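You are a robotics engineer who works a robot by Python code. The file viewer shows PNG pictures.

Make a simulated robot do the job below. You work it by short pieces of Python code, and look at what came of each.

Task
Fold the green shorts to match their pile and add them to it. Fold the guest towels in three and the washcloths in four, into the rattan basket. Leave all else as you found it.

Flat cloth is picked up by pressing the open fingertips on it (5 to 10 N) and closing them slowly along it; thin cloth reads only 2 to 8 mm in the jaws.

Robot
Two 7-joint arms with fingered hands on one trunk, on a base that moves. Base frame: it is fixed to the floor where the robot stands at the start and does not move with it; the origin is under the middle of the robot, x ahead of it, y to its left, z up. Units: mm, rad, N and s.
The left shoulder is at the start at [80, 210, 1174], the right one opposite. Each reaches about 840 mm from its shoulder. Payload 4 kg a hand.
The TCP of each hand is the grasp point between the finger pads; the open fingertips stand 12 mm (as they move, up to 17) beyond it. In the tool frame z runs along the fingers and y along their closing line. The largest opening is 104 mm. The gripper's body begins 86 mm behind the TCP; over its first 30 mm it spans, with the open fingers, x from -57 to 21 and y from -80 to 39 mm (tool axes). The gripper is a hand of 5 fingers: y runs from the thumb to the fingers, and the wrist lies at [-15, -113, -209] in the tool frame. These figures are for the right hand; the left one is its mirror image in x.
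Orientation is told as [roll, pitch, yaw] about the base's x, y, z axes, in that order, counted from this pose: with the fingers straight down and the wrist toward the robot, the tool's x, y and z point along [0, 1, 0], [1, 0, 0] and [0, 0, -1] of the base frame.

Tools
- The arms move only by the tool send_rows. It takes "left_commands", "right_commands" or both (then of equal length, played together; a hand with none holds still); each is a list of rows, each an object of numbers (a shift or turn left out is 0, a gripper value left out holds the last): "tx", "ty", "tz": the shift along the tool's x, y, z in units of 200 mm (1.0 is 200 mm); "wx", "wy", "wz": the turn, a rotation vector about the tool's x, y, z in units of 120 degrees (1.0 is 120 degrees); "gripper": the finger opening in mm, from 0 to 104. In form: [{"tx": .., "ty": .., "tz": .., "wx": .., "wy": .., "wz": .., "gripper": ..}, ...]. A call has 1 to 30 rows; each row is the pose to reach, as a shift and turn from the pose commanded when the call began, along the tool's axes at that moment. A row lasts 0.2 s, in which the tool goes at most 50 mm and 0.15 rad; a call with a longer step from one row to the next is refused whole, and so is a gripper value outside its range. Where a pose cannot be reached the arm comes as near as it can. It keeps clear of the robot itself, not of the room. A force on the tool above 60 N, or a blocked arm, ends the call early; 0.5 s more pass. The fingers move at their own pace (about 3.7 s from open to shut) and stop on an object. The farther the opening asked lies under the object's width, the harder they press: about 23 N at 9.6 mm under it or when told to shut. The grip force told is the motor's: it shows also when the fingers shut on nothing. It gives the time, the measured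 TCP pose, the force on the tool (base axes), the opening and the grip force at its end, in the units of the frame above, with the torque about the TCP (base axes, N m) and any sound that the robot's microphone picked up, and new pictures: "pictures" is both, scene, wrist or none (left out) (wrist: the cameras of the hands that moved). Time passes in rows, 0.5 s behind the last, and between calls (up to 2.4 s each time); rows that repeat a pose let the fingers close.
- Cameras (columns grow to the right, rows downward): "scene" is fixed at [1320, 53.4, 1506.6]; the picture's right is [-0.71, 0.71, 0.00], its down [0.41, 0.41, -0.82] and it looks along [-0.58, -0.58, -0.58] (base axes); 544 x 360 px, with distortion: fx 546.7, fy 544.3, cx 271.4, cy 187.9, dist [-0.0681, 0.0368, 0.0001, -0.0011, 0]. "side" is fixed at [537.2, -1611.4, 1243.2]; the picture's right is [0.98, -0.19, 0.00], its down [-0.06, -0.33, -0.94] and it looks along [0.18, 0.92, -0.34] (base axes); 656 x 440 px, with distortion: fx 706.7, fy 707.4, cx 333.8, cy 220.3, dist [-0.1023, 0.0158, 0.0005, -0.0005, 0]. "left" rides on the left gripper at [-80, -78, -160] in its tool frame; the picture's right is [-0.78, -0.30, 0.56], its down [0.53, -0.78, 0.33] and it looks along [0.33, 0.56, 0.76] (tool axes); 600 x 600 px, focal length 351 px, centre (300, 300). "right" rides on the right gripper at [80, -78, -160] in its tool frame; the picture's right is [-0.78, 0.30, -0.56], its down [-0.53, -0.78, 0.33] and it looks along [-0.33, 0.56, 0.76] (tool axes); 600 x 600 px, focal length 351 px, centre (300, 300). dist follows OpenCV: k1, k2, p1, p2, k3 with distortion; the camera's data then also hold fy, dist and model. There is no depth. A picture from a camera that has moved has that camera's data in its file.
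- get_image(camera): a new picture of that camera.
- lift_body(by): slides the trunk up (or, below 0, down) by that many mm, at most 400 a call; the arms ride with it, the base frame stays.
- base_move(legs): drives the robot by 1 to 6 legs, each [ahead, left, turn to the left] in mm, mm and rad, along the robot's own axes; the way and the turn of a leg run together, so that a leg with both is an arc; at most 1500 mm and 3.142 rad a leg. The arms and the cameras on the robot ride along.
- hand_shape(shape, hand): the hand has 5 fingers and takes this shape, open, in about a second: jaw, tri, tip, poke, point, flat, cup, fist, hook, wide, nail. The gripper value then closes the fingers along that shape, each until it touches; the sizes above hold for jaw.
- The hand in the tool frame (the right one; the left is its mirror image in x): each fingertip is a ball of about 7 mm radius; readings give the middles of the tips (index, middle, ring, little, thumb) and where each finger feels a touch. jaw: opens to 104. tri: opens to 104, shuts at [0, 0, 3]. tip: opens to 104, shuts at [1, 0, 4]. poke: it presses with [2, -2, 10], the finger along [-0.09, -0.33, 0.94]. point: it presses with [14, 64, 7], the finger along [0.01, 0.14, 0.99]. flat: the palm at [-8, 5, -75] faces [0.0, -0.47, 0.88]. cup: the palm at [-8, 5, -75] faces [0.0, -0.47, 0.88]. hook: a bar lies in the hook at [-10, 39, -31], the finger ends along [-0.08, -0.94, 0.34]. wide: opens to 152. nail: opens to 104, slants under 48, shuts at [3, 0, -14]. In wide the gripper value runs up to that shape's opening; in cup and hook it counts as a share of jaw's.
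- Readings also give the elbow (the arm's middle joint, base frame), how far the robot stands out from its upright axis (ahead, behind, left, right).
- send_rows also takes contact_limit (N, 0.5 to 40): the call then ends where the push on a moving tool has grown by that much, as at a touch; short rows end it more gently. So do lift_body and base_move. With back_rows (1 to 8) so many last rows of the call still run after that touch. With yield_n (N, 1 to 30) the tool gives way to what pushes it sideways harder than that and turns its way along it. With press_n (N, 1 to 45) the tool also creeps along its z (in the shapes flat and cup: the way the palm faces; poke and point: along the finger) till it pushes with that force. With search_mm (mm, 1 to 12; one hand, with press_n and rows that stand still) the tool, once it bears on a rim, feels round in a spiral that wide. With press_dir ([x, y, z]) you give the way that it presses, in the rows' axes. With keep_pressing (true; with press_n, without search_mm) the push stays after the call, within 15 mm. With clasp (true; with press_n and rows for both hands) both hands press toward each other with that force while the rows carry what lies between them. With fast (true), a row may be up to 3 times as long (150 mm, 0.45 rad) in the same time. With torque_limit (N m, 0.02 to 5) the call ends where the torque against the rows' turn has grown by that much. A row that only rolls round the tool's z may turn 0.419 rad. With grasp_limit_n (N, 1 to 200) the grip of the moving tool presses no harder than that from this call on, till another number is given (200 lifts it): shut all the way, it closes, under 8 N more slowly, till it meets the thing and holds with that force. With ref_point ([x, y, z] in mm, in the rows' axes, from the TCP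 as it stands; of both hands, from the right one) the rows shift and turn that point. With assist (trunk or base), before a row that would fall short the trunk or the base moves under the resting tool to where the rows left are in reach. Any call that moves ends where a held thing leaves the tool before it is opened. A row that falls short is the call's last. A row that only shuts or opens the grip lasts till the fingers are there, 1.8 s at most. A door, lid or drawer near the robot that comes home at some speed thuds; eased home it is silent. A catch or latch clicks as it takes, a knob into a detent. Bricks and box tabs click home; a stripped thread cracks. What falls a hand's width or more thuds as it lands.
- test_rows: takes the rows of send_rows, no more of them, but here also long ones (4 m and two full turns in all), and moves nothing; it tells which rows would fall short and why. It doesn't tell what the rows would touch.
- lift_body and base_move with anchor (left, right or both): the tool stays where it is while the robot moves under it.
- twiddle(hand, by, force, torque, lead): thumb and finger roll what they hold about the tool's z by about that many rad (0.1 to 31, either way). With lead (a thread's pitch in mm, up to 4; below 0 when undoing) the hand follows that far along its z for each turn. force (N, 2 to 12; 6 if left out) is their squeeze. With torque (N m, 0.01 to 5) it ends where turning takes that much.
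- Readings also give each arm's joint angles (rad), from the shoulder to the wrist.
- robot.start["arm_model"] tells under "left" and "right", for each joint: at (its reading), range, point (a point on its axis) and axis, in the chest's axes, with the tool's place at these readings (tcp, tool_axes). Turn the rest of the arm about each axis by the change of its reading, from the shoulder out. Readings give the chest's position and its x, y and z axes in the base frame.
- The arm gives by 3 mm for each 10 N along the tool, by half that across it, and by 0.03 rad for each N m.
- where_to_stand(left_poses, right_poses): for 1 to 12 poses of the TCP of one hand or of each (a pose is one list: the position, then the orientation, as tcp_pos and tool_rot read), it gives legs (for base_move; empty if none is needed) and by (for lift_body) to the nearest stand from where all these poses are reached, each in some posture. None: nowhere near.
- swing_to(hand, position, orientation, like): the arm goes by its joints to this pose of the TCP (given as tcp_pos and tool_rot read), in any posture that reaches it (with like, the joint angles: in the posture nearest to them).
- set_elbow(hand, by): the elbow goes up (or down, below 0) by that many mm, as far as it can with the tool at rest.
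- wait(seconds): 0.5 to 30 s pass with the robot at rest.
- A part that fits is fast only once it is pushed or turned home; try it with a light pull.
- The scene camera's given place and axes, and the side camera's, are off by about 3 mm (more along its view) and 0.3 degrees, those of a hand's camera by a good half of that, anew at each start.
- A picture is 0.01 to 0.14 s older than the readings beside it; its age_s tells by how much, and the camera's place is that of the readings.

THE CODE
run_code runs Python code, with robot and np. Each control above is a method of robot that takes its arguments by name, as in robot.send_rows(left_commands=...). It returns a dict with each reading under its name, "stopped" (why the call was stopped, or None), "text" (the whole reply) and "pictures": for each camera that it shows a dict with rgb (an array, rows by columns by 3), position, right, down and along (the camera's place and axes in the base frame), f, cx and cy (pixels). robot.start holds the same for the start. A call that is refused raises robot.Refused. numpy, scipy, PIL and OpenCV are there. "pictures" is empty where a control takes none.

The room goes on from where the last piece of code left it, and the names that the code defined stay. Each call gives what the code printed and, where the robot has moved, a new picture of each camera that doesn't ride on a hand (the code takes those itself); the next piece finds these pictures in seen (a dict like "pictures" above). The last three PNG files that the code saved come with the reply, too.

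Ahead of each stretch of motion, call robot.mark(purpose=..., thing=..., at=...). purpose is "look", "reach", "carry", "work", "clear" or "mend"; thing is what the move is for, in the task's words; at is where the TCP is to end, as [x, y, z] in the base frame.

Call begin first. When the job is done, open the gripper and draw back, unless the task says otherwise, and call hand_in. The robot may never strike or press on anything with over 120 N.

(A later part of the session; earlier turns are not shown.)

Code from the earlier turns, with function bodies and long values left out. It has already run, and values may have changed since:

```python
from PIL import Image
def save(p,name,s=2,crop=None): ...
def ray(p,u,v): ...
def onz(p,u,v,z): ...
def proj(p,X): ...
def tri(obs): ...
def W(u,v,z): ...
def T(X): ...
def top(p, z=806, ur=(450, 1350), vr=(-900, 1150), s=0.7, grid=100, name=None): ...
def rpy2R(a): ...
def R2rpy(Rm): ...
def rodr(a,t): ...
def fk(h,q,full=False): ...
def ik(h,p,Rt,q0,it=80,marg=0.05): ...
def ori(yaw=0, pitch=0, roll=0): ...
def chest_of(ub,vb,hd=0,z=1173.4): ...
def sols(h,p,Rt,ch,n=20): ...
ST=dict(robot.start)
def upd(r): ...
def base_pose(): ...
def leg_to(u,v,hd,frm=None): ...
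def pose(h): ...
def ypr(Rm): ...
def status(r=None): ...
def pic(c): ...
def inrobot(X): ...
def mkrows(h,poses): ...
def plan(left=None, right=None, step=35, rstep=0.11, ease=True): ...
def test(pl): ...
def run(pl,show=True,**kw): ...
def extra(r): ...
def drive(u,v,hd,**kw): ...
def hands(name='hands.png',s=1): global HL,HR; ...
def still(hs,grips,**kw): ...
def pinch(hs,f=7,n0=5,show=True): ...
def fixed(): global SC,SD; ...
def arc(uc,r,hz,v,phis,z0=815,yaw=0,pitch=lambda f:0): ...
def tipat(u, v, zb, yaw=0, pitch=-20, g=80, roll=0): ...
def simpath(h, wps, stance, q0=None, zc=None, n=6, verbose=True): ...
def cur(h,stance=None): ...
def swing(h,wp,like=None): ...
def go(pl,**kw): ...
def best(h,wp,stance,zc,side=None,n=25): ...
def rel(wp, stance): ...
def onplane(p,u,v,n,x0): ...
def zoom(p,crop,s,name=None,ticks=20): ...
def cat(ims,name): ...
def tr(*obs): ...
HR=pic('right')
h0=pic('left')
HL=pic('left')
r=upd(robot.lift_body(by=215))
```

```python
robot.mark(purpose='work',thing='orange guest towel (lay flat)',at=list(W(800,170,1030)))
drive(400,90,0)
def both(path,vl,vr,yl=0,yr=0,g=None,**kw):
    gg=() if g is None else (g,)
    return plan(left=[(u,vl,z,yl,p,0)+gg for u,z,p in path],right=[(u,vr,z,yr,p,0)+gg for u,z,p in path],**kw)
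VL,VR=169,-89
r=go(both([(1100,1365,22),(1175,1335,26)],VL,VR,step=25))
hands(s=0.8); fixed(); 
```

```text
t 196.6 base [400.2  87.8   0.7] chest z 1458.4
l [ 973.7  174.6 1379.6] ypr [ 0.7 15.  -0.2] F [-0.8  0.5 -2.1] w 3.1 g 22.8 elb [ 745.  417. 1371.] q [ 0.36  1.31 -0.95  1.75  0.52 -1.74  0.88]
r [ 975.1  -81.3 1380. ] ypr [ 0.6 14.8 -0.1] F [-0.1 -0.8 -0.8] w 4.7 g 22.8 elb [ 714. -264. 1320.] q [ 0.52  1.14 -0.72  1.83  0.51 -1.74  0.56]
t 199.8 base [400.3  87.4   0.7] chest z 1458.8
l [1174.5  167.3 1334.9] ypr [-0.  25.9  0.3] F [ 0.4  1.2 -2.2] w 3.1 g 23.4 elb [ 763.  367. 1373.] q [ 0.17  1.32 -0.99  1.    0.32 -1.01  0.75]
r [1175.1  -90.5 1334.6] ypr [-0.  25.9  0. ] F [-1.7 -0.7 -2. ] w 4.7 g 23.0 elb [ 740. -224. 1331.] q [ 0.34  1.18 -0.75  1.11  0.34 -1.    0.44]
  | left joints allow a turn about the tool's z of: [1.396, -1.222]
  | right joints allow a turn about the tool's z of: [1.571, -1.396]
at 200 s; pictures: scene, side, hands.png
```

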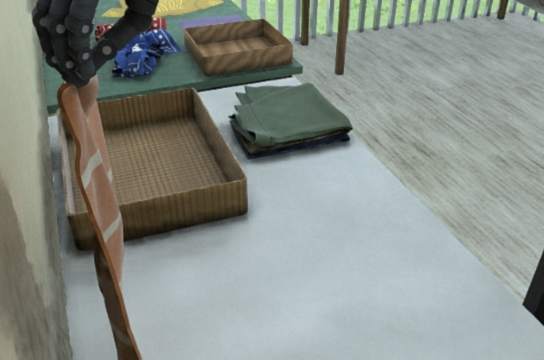

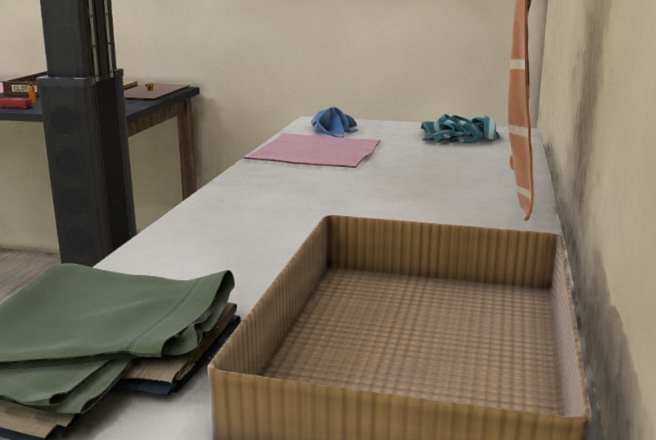

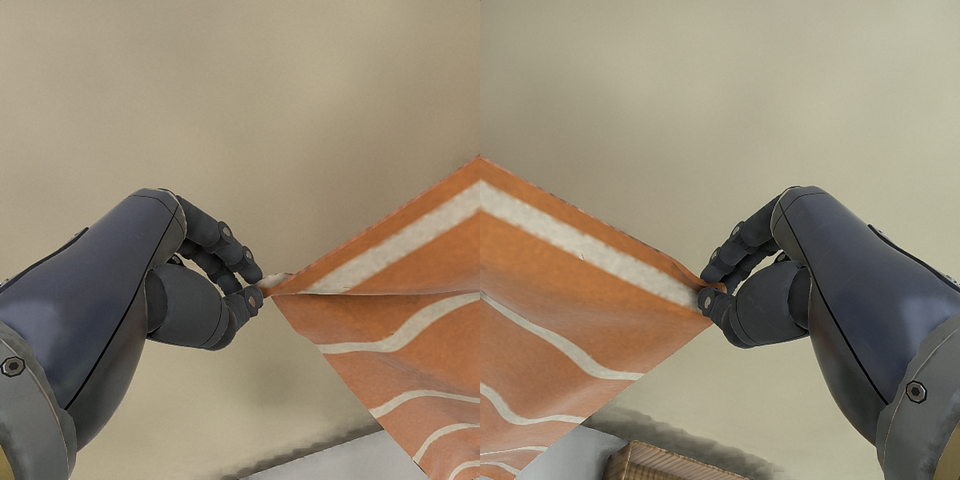

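```python
r=go(both([(1165,1303,26),(1080,1270,26),(960,1200,24),(870,1125,20)],VL,VR,step=25))
hands(s=0.8); fixed(); zoom(SC,(60,150,400,360),3,'a.png')
```

```text
t 207.3 base [400.3  87.4   0.7] chest z 1458.6
l [ 870.1  169.8 1124.7] ypr [-0.2 19.8 -0.3] F [-0.8  2.7 -0.6] w 0.8 g 23.2 elb [ 542.  432. 1197.] q [ 1.02  0.49 -1.87  1.99 -0.35 -1.24  1.03]
r [ 870.5  -88.4 1124.5] ypr [-0.2 20.   0.2] F [0.2 0.4 0.1] w 4.7 g 23.0 elb [ 416.  -39. 1179.] q [ 1.01 -0.33 -0.89  2.08 -0.04 -0.89 -0.26]
  | left joints allow a turn about the tool's z of: [1.396, -1.222]
  | right joints allow a turn about the tool's z of: [1.745, -4.887]
at 208 s; pictures: scene, side, hands.png, a.png
```

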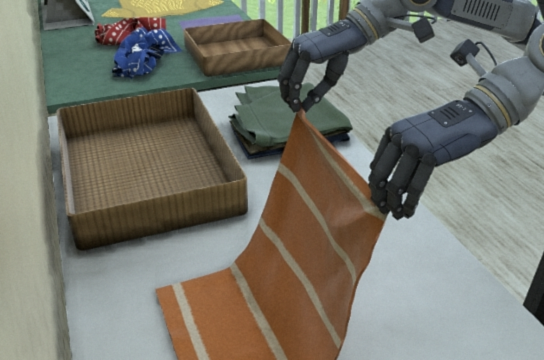

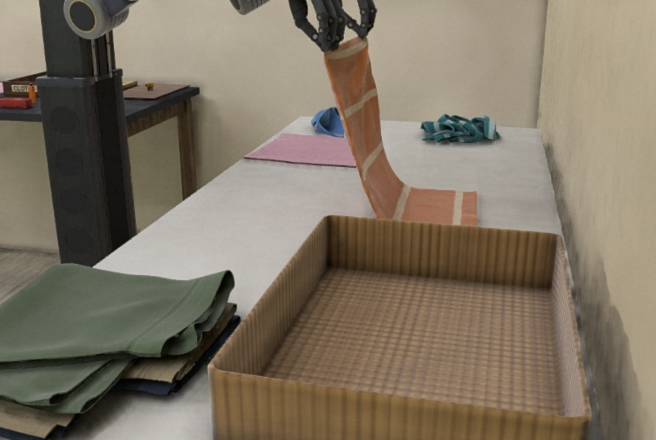

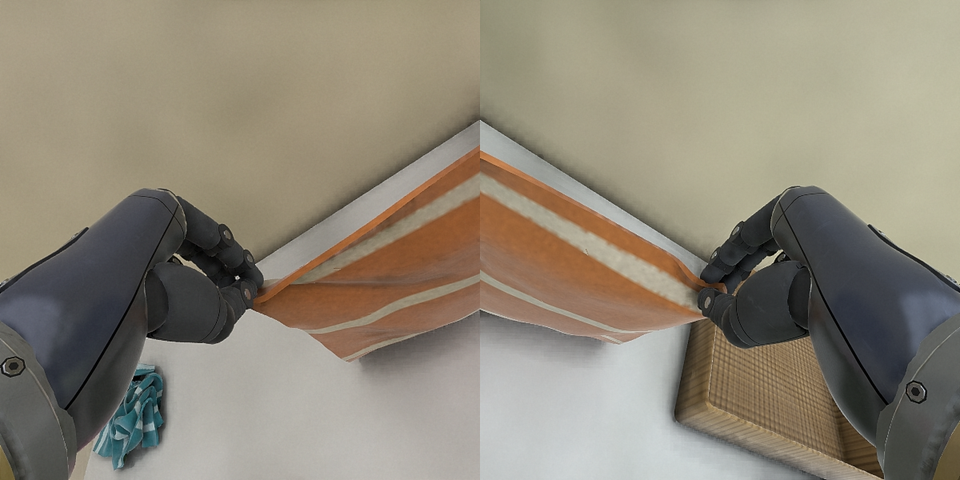

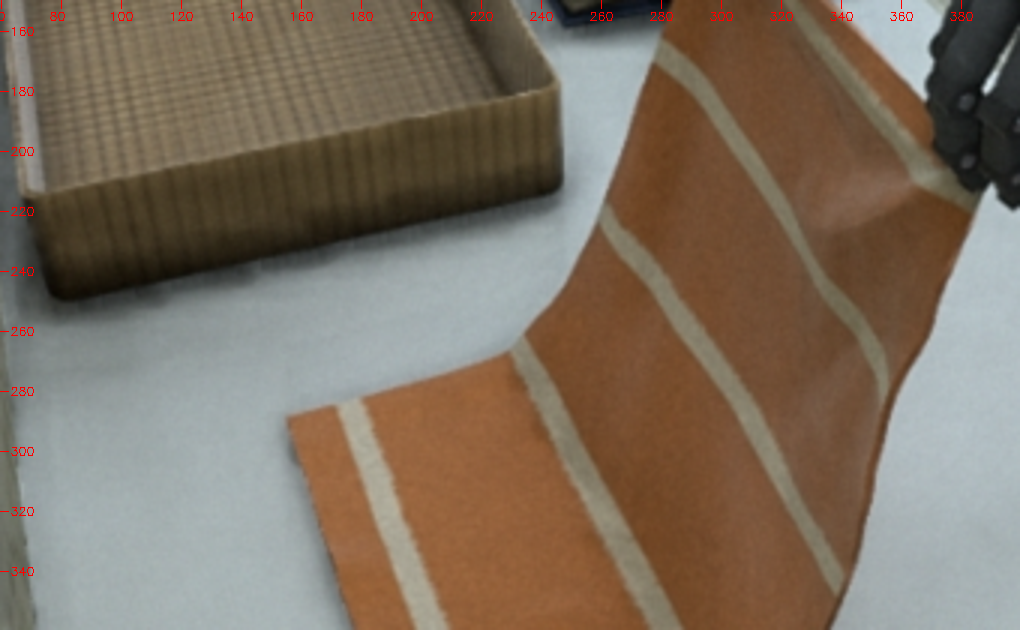

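```python
print(T(onz(SC,156,288,805)).round(),T(onz(SC,178,359,805)).round(),T(onz(SD,477,191,805)).round())
print('stripes',T(onz(SC,177,284,805)).round(),T(onz(SC,233,264,805)).round())
cat([zoom(HL,(260,300,420,440),4),zoom(HR,(180,300,340,440),4)],'a.png')
print(ST['left_fingertips'])
```

```text
[1131. -109.  805.] [1128.   54.  805.] [1119.  208.  805.]
stripes [1094. -106.  805.] [ 985. -122.  805.]
[[-9.0, 8.3, 3.8], [11.1, 7.4, 4.0], [28.1, 1.5, -0.2], [42.0, 3.8, -12.1], [-2.5, 3.7, -0.8]]
at 208 s; pictures: a.png
```

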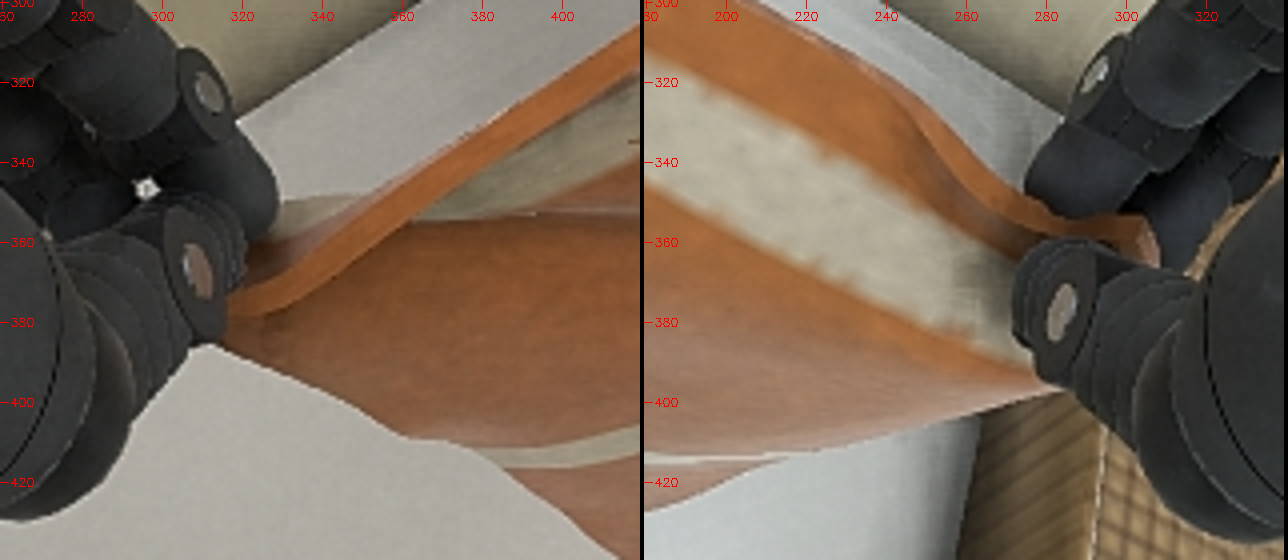

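```python
robot.mark(purpose='work',thing='orange guest towel (fold first third)',at=list(W(938,168,826)))
VL,VR=168,-85
r=go(both([(815,1050,14),(782,985,6),(805,968,0),(855,942,-5),(900,892,-9),(925,850,-12)],VL,VR,step=22))
hands(s=0.8); fixed(); zoom(SC,(120,150,460,360),3,'a.png')
```

```text
t 212.7 base [400.3  87.4   0.7] chest z 1458.6
l [926.3 168.1 851.1] ypr [  0.2 -11.7   0.1] F [-2.7 -0.5  0.7] w 0.8 g 23.1 elb [ 649.  355. 1215.] q [ 0.21  0.64 -1.34  0.75  0.33 -0.74  0.9 ]
r [926.4 -85.5 851.1] ypr [  0.2 -11.6   0.1] F [ 0.3 -0.3  2.3] w 4.7 g 22.8 elb [ 577. -166. 1175.] q [ 0.34  0.39 -0.68  0.87  0.13 -0.75  0.29]
  | left joints allow a turn about the tool's z of: [0.349, -0.873]
  | right joints allow a turn about the tool's z of: [1.222, -1.047]
at 213 s; pictures: scene, side, hands.png, a.png
```

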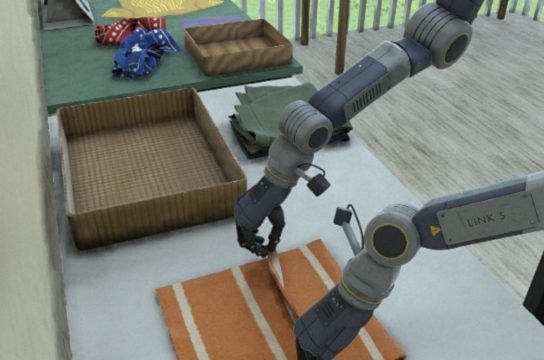

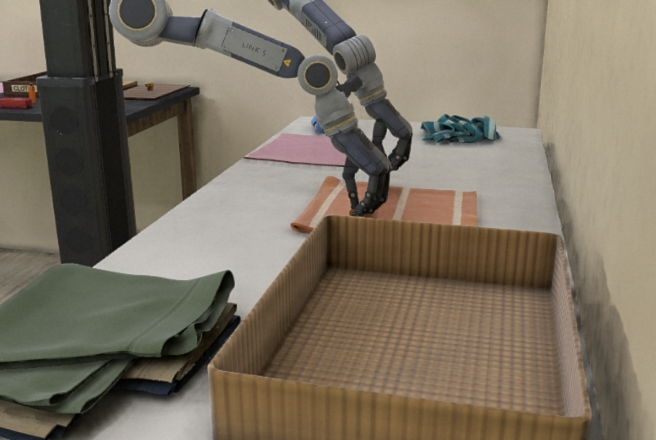

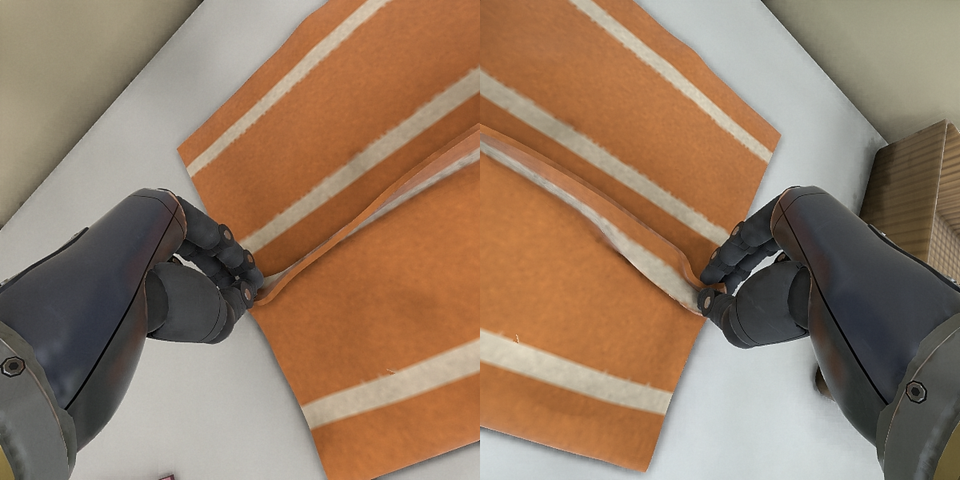

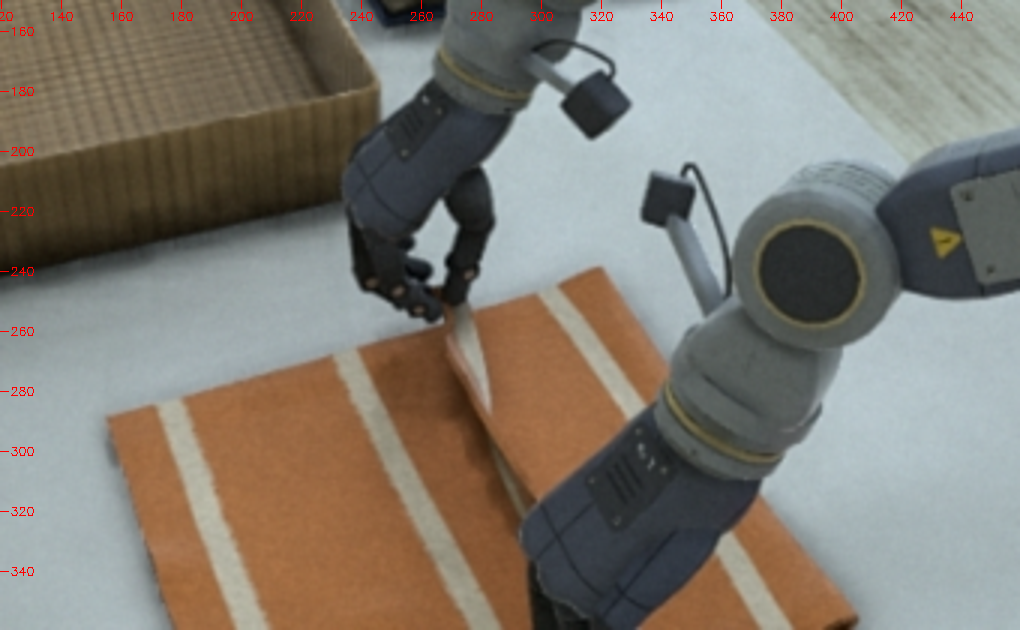

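```python
Image.fromarray(np.hstack([top(HL,808,(740,1170),(-150,230),1.7,50),top(HR,808,(740,1170),(-150,230),1.7,50)])).save('t1.png')
```

```text
at 213 s; pictures: t1.png
```

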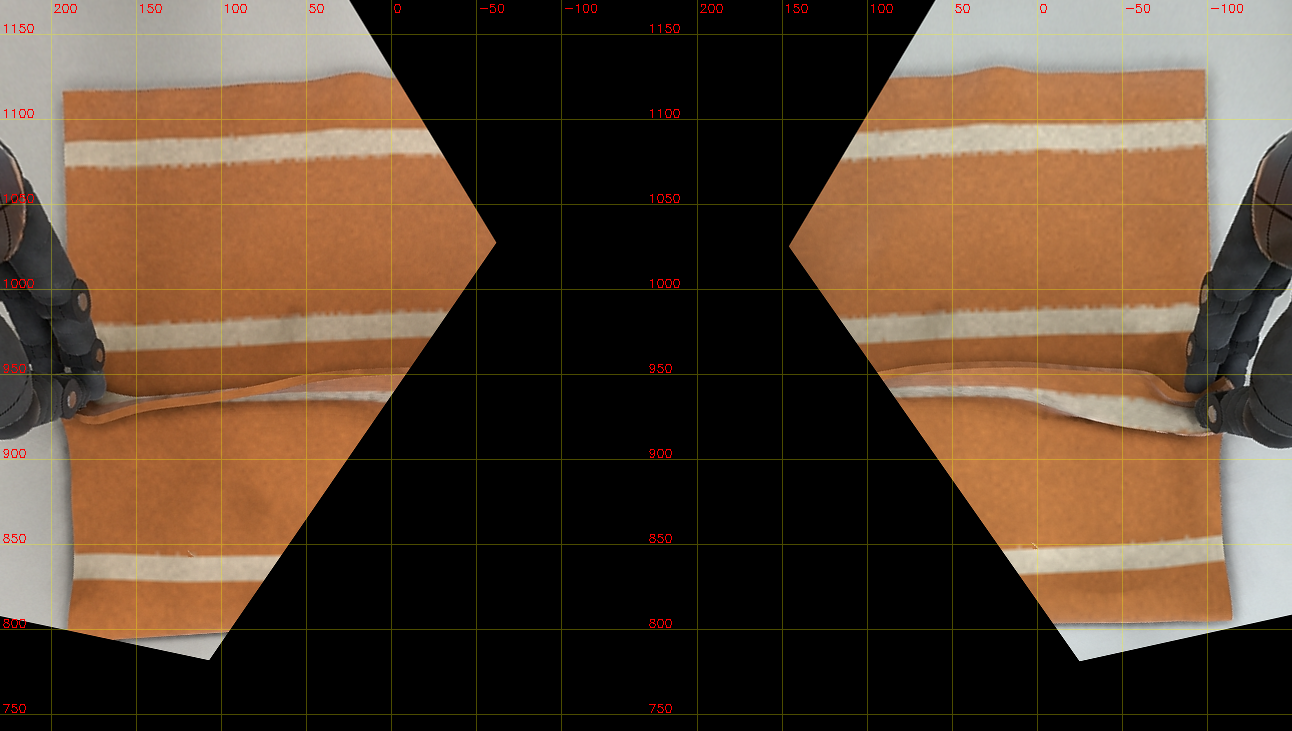

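```python
def both2(path,vl,vr,dl=0,dr=0,yl=0,yr=0,g=None,**kw):
    gg=() if g is None else (g,)
    return plan(left=[(u+dl,vl,z,yl,p,0)+gg for u,z,p in path],right=[(u+dr,vr,z,yr,p,0)+gg for u,z,p in path],**kw)
r=go(both2([(885,908,-9),(820,955,-2),(762,955,4),(785,942,0),(840,912,-6),(888,868,-10),(915,832,-13)],167,-85,dl=-5,dr=6,step=22))
hands(s=0.6)
Image.fromarray(np.hstack([top(HL,808,(740,1170),(-150,230),1.7,50),top(HR,808,(740,1170),(-150,230),1.7,50)])).save('t1.png')
```

```text
t 218.3 base [400.3  87.4   0.7] chest z 1458.5
l [910.4 167.5 831.3] ypr [ -0.1 -13.3   0.2] F [-1.5  0.3 -0.7] w 0.4 g 22.5 elb [ 641.  348. 1208.] q [ 0.18  0.6  -1.3   0.7   0.32 -0.71  0.88]
r [920.4 -85.5 830.8] ypr [ -0.4 -13.4  -0.3] F [-0.3 -0.   2.2] w 4.7 g 22.6 elb [ 587. -169. 1179.] q [ 0.33  0.42 -0.74  0.77  0.16 -0.71  0.34]
  | left joints allow a turn about the tool's z of: [0.349, -0.873]
  | right joints allow a turn about the tool's z of: [1.047, -0.873]
at 218 s; pictures: scene, side, hands.png, t1.png
```

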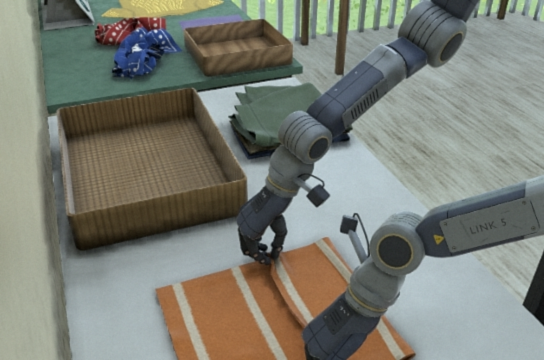

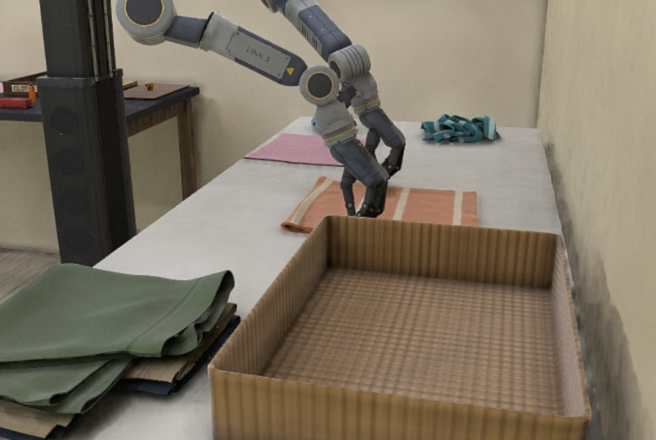

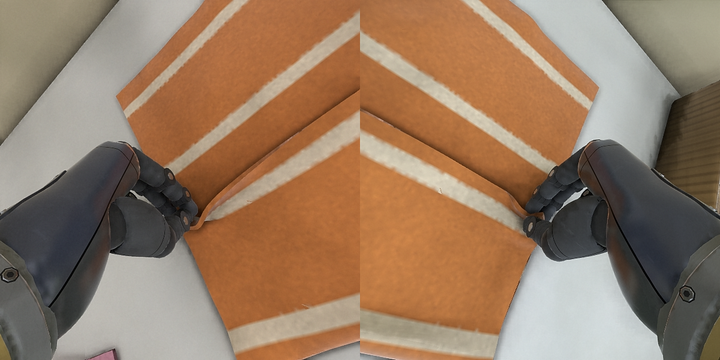

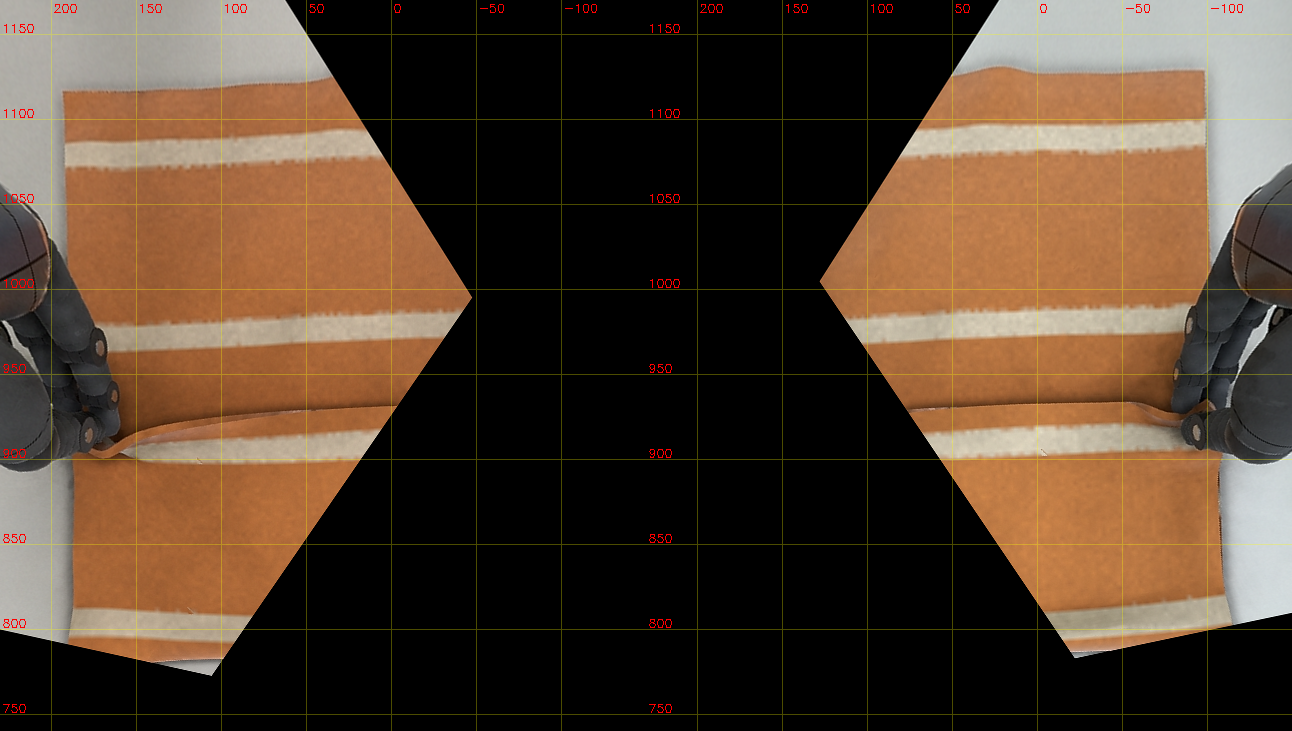

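```python
r=go(both2([(927,821,-15)],168,-86,dl=-4,dr=4,step=10),show=False)
robot.mark(purpose='clear',thing='orange guest towel',at=list(W(965,170,875)))
still(['left','right'],[10,18,26,32])
r=go(both2([(937,840,-12),(965,880,0)],171,-84,g=34,step=20),show=False)
robot.mark(purpose='reach',thing='orange guest towel (far corners)',at=list(W(1092,170,813)))
r=upd(robot.lift_body(by=-215,anchor='both')); status(r)
hands(s=0.6)
Image.fromarray(np.hstack([top(HL,808,(740,1170),(-150,230),1.7,50),top(HR,808,(740,1170),(-150,230),1.7,50)])).save('t1.png')
```

```text
t 227.4 base [400.2  87.4   0.7] chest z 1246.2
l [964.7 170.2 881.7] ypr [-0.1 -0.2  0. ] F [-1.  -0.2  0.4] w 33.5 g 0.2 elb [ 660.  411. 1031.] q [ 0.47  0.79 -1.27  1.5   0.28 -1.29  0.85]
r [965.4 -83.2 880.8] ypr [0.2 0.1 0. ] F [-1.   1.5 -0.1] w 32.4 g 0.1 elb [ 588. -191.  971.] q [ 0.5   0.46 -0.74  1.58  0.13 -1.3   0.31]
at 227 s; pictures: scene, side, hands.png, t1.png
```

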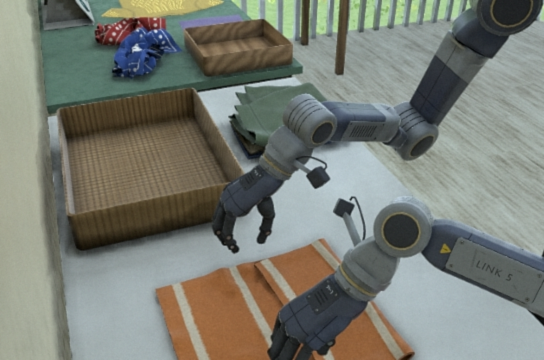

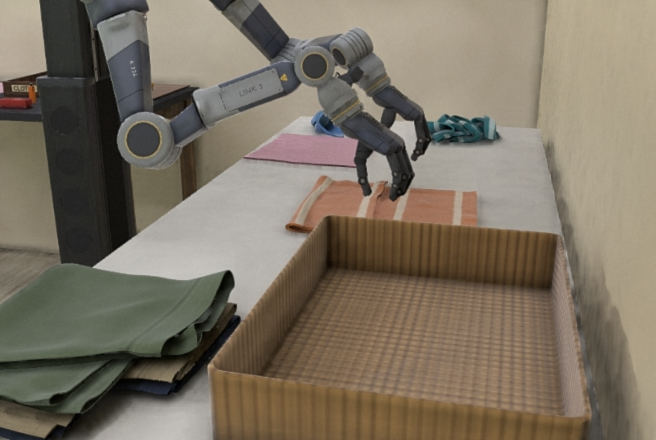

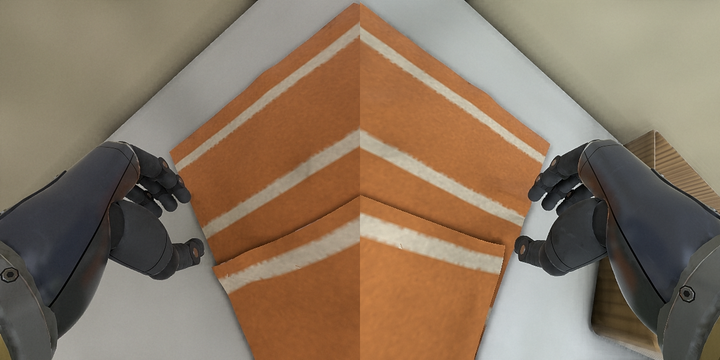

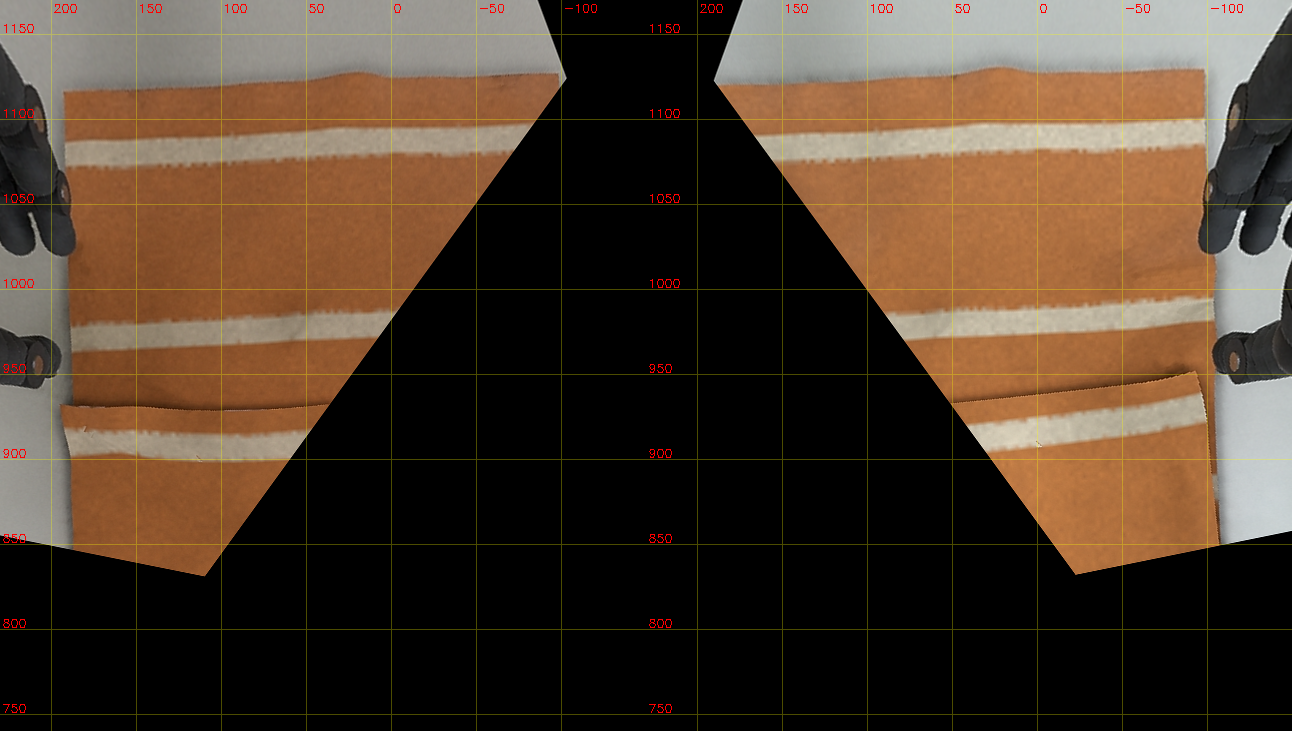

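```python
fixed(); print('near fold',T(onz(SC,326,239,815)).round(),T(onz(SC,414,354,815)).round(),T(onz(SD,287,226,812)).round(),T(onz(SD,322,177,818)).round())
r=go(plan(left=[(1080,171,860,0,0,0,32),(1093,171,818,0,0,0,32)],right=[(1090,-78,860,0,0,0,32),(1104,-78,818,0,0,0,32)],step=28),show=False)
pinch(['left','right'],f=6,n0=4)
hands(s=0.8)
```

```text
near fold [ 799. -116.  815.] [786. 179. 815.] [ 801. -111.  812.] [787. 188. 818.]
pressed [([1093.4, 171.5, 813.2], 6.7), ([1103.7, -78.7, 814.8], 4.2)] None
t 234.9 base [400.2  87.4   0.7] chest z 1243.5
l [1094.2  171.6  812. ] ypr [-0.   0.7  0.3] F [-2.4  0.9  6.7] w 7.8 g 23.5 elb [ 724.  341. 1070.] q [ 0.09  0.98 -1.11  0.67  0.44 -0.81  0.7 ]
r [1104.3  -78.2  813.7] ypr [0.2 0.4 0.1] F [-0.3 -0.7  5.9] w 7.8 g 22.5 elb [ 697. -171. 1034.] q [ 0.19  0.85 -0.64  0.72  0.28 -0.84  0.3 ]
  | left_mean force: [-0.97, 0.55, 6.15]
  | right_mean force: [-0.84, -0.46, 5.99]
  | left joints allow a turn about the tool's z of: [0.873, -0.698]
  | right joints allow a turn about the tool's z of: [0.873, -0.873]
at 235 s; pictures: scene, side, hands.png
```

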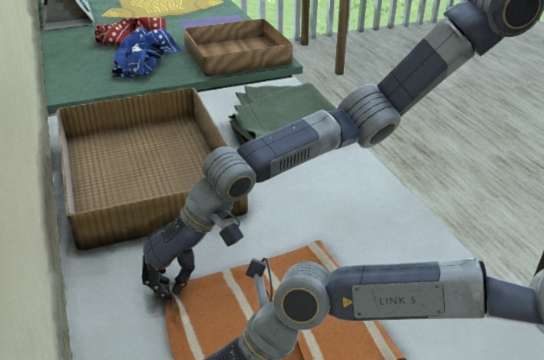

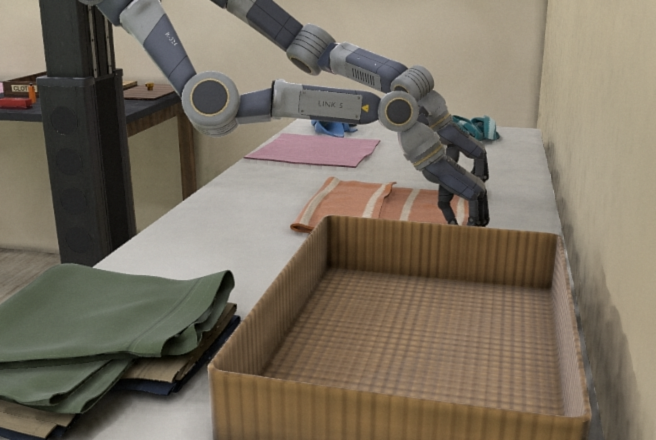

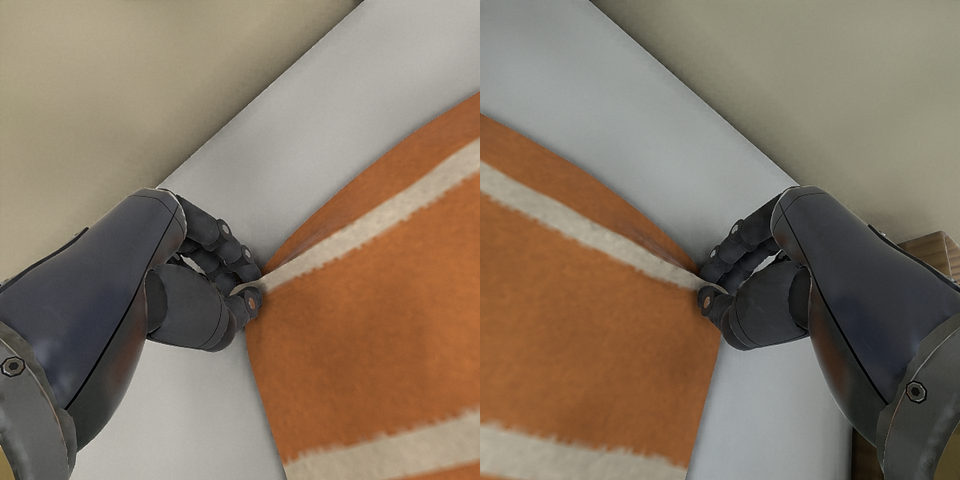

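```python
fixed(); print('near fold',T(onz(SC,320,241,815)).round(),T(onz(SD,291,227,812)).round(),T(onz(SD,330,177,818)).round())
robot.mark(purpose='work',thing='orange guest towel (fold last third)',at=list(W(835,170,830)))
r=go(plan(left=[(u,171-k*0.5,z,0,p,0) for k,(u,z,p) in enumerate([(1078,858,0),(1030,908,2),(962,930,6),(895,912,12),(852,868,18),(838,842,20)])],
          right=[(u+12,-78-k*1.6,z,0,p,0) for k,(u,z,p) in enumerate([(1076,858,0),(1030,905,2),(962,926,6),(895,910,12),(852,868,18),(838,842,20)])],step=22))
hands(s=0.8); fixed()
Image.fromarray(np.hstack([top(HL,815,(740,1050),(-150,230),1.7,50),top(HR,815,(740,1050),(-150,230),1.7,50)])).save('t1.png')
```

```text
near fold [ 812. -115.  815.] [ 810. -114.  812.] [804. 192. 818.]
t 239.9 base [400.2  87.4   0.7] chest z 1243.2
l [837.6 168.8 839.1] ypr [-0.3 19.5 -0.2] F [ 0.4  3.2 -0.6] w 3.5 g 23.1 elb [520. 452. 988.] q [ 1.22  0.51 -2.24  1.88 -0.53 -1.13  1.29]
r [849.6 -85.2 841.1] ypr [-0.2 19.4 -0.6] F [-1.3  0.1  0.5] w 0.8 g 23.1 elb [376. -55. 972.] q [ 0.63 -0.39 -0.53  1.94 -0.03 -0.63 -0.21]
  | left joints allow a turn about the tool's z of: [6.109, -2.269]
  | right joints allow a turn about the tool's z of: [0.0, -5.061]
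at 240 s; pictures: scene, side, hands.png, t1.png
```

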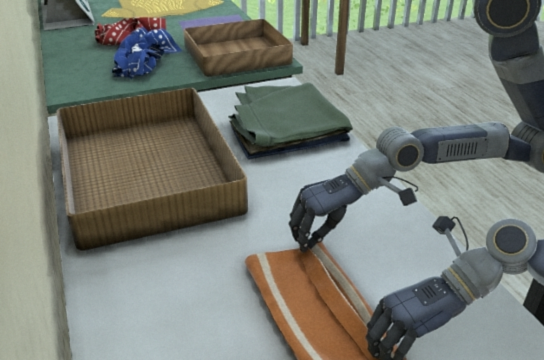

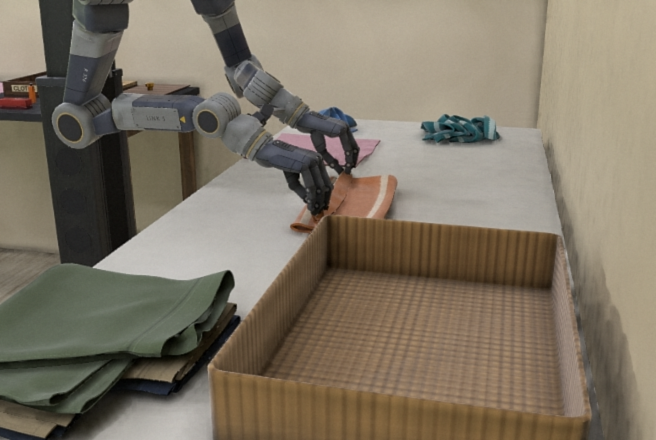

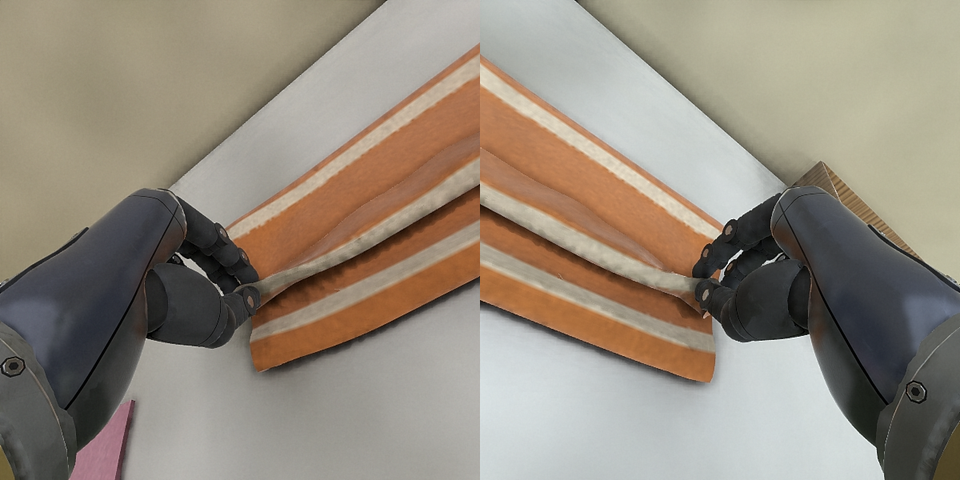

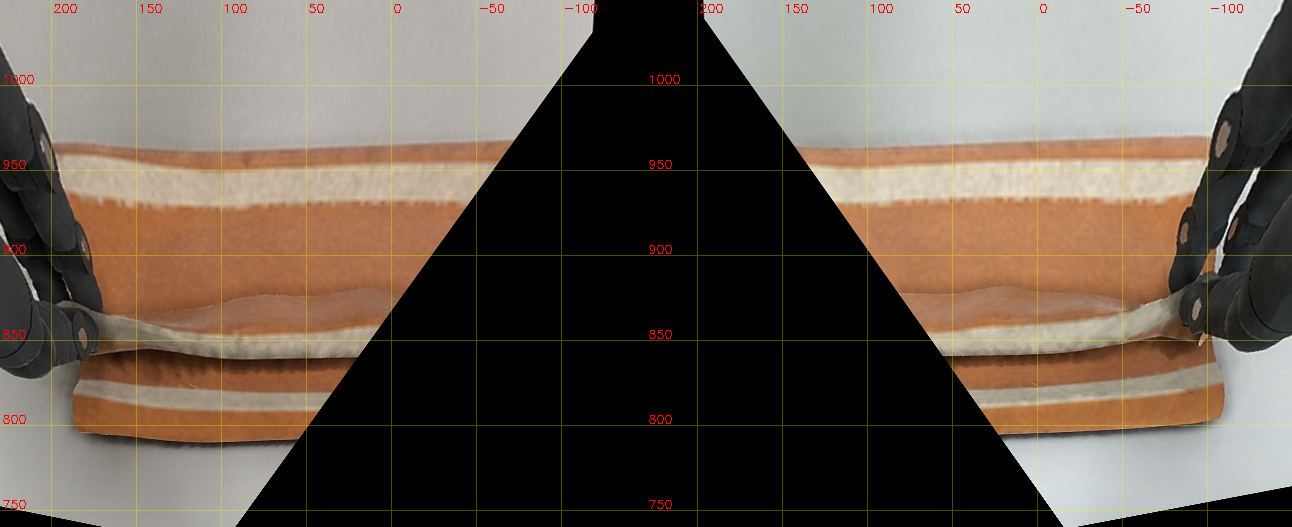

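```python
r=go(plan(left=[(828,168,830,0,18,0)],right=[(836,-85,830,0,18,0)],step=10),show=False)
robot.mark(purpose='clear',thing='orange guest towel',at=list(W(830,170,890)))
still(['left','right'],[10,18,26,32])
r=go(plan(left=[(828,170,850,0,15,0,40),(830,170,890,0,5,0,44)],right=[(836,-87,850,0,15,0,40),(836,-85,890,0,5,0,44)],step=20))
hands(s=0.8); fixed()
Image.fromarray(np.hstack([top(HL,815,(740,1050),(-150,230),1.7,50),top(HR,815,(740,1050),(-150,230),1.7,50)])).save('t1.png')
```

```text
t 244.6 base [400.3  87.4   0.7] chest z 1243.2
l [829.9 170.5 890.2] ypr [-0.   5.2  0.1] F [-0.5  0.9 -1.7] w 42.1 g 0.1 elb [529. 402. 965.] q [ 0.97  0.38 -1.7   2.01 -0.15 -1.44  0.82]
r [835.4 -84.9 890.5] ypr [-0.1  5.  -0. ] F [-0.2 -0.8 -0.3] w 42.5 g 0.0 elb [ 438. -102.  948.] q [ 0.64 -0.13 -0.68  2.1  -0.1  -1.26  0.01]
  | left joints allow a turn about the tool's z of: [4.189, -0.873]
  | right joints allow a turn about the tool's z of: [1.222, -4.189]
at 245 s; pictures: scene, side, hands.png, t1.png
```

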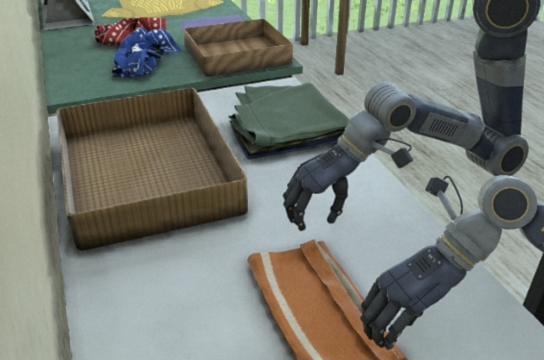

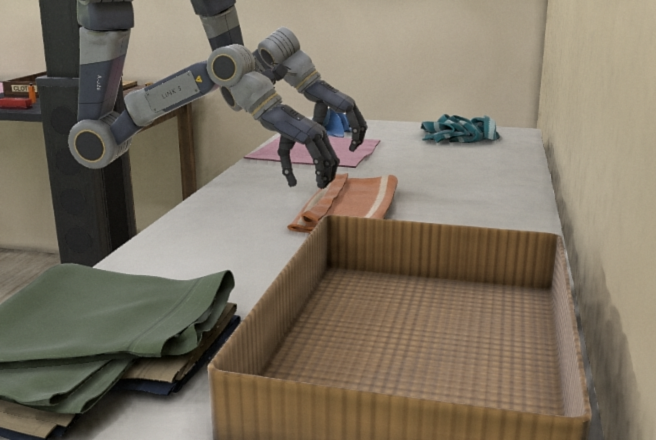

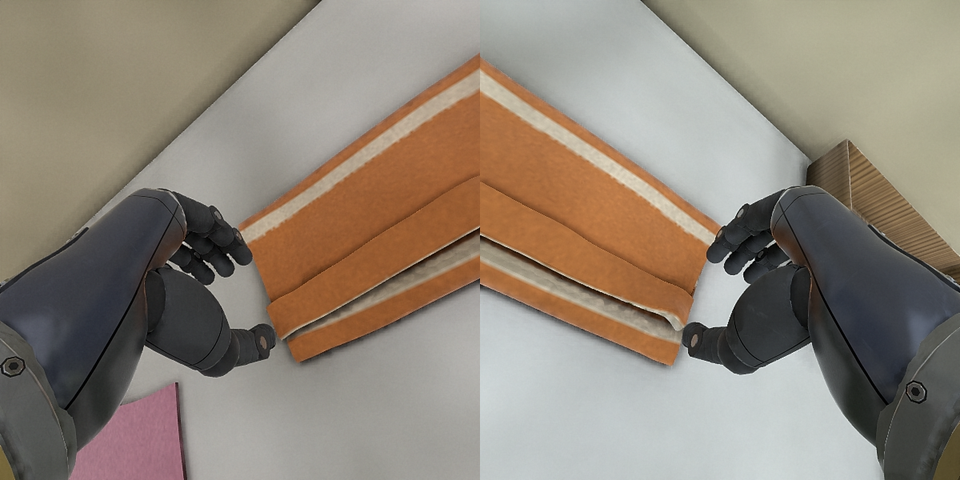

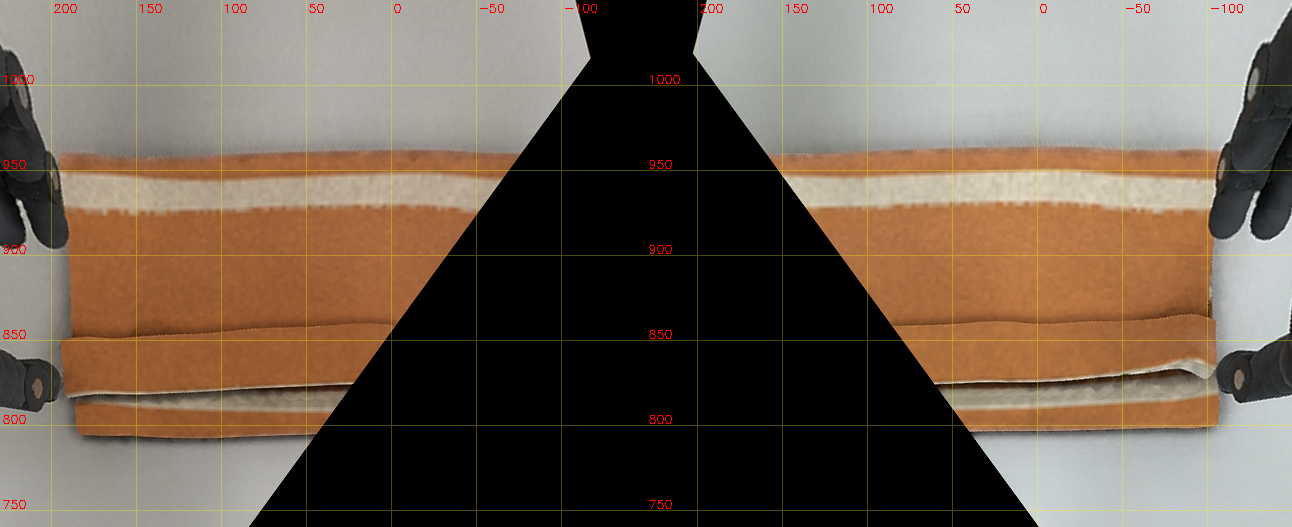

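```python
robot.mark(purpose='mend',thing='orange guest towel (turned-back edge)',at=list(W(750,150,840)))
def stroke(pts,vl,vr,dl=0,dr=0,pitch=-15,g=64,step=16):
    return plan(left=[tipat(u+dl,vl,z,0,pitch,g) for u,z in pts],right=[tipat(u+dr,vr,z,0,pitch,g) for u,z in pts],step=step)
r=go(stroke([(882,850),(880,816),(850,813),(820,815),(795,817),(778,822),(790,860)],150,-66,dr=8))
hands(s=0.8); fixed()
Image.fromarray(np.hstack([top(HL,815,(740,1050),(-150,230),1.7,50),top(HR,815,(740,1050),(-150,230),1.7,50)])).save('t1.png')
```

```text
t 248.5 base [400.3  87.4   0.7] chest z 1243.5
l [752.6 149.2 881.2] ypr [ -0.  -15.3  -0.2] F [-2.   0.4 -1.2] w 64.4 g 0.1 elb [535. 362. 955.] q [ 0.64  0.29 -1.36  2.03  0.03 -1.8   0.75]
r [760.  -66.2 880.9] ypr [ -0.1 -14.9  -0.1] F [-1.2 -0.   1.4] w 64.4 g 0.1 elb [ 456. -117.  945.] q [ 0.61 -0.05 -0.77  2.13 -0.1  -1.71  0.13]
  | left joints allow a turn about the tool's z of: [4.189, -0.349]
  | right joints allow a turn about the tool's z of: [0.524, -4.014]
at 248 s; pictures: scene, side, hands.png, t1.png
```

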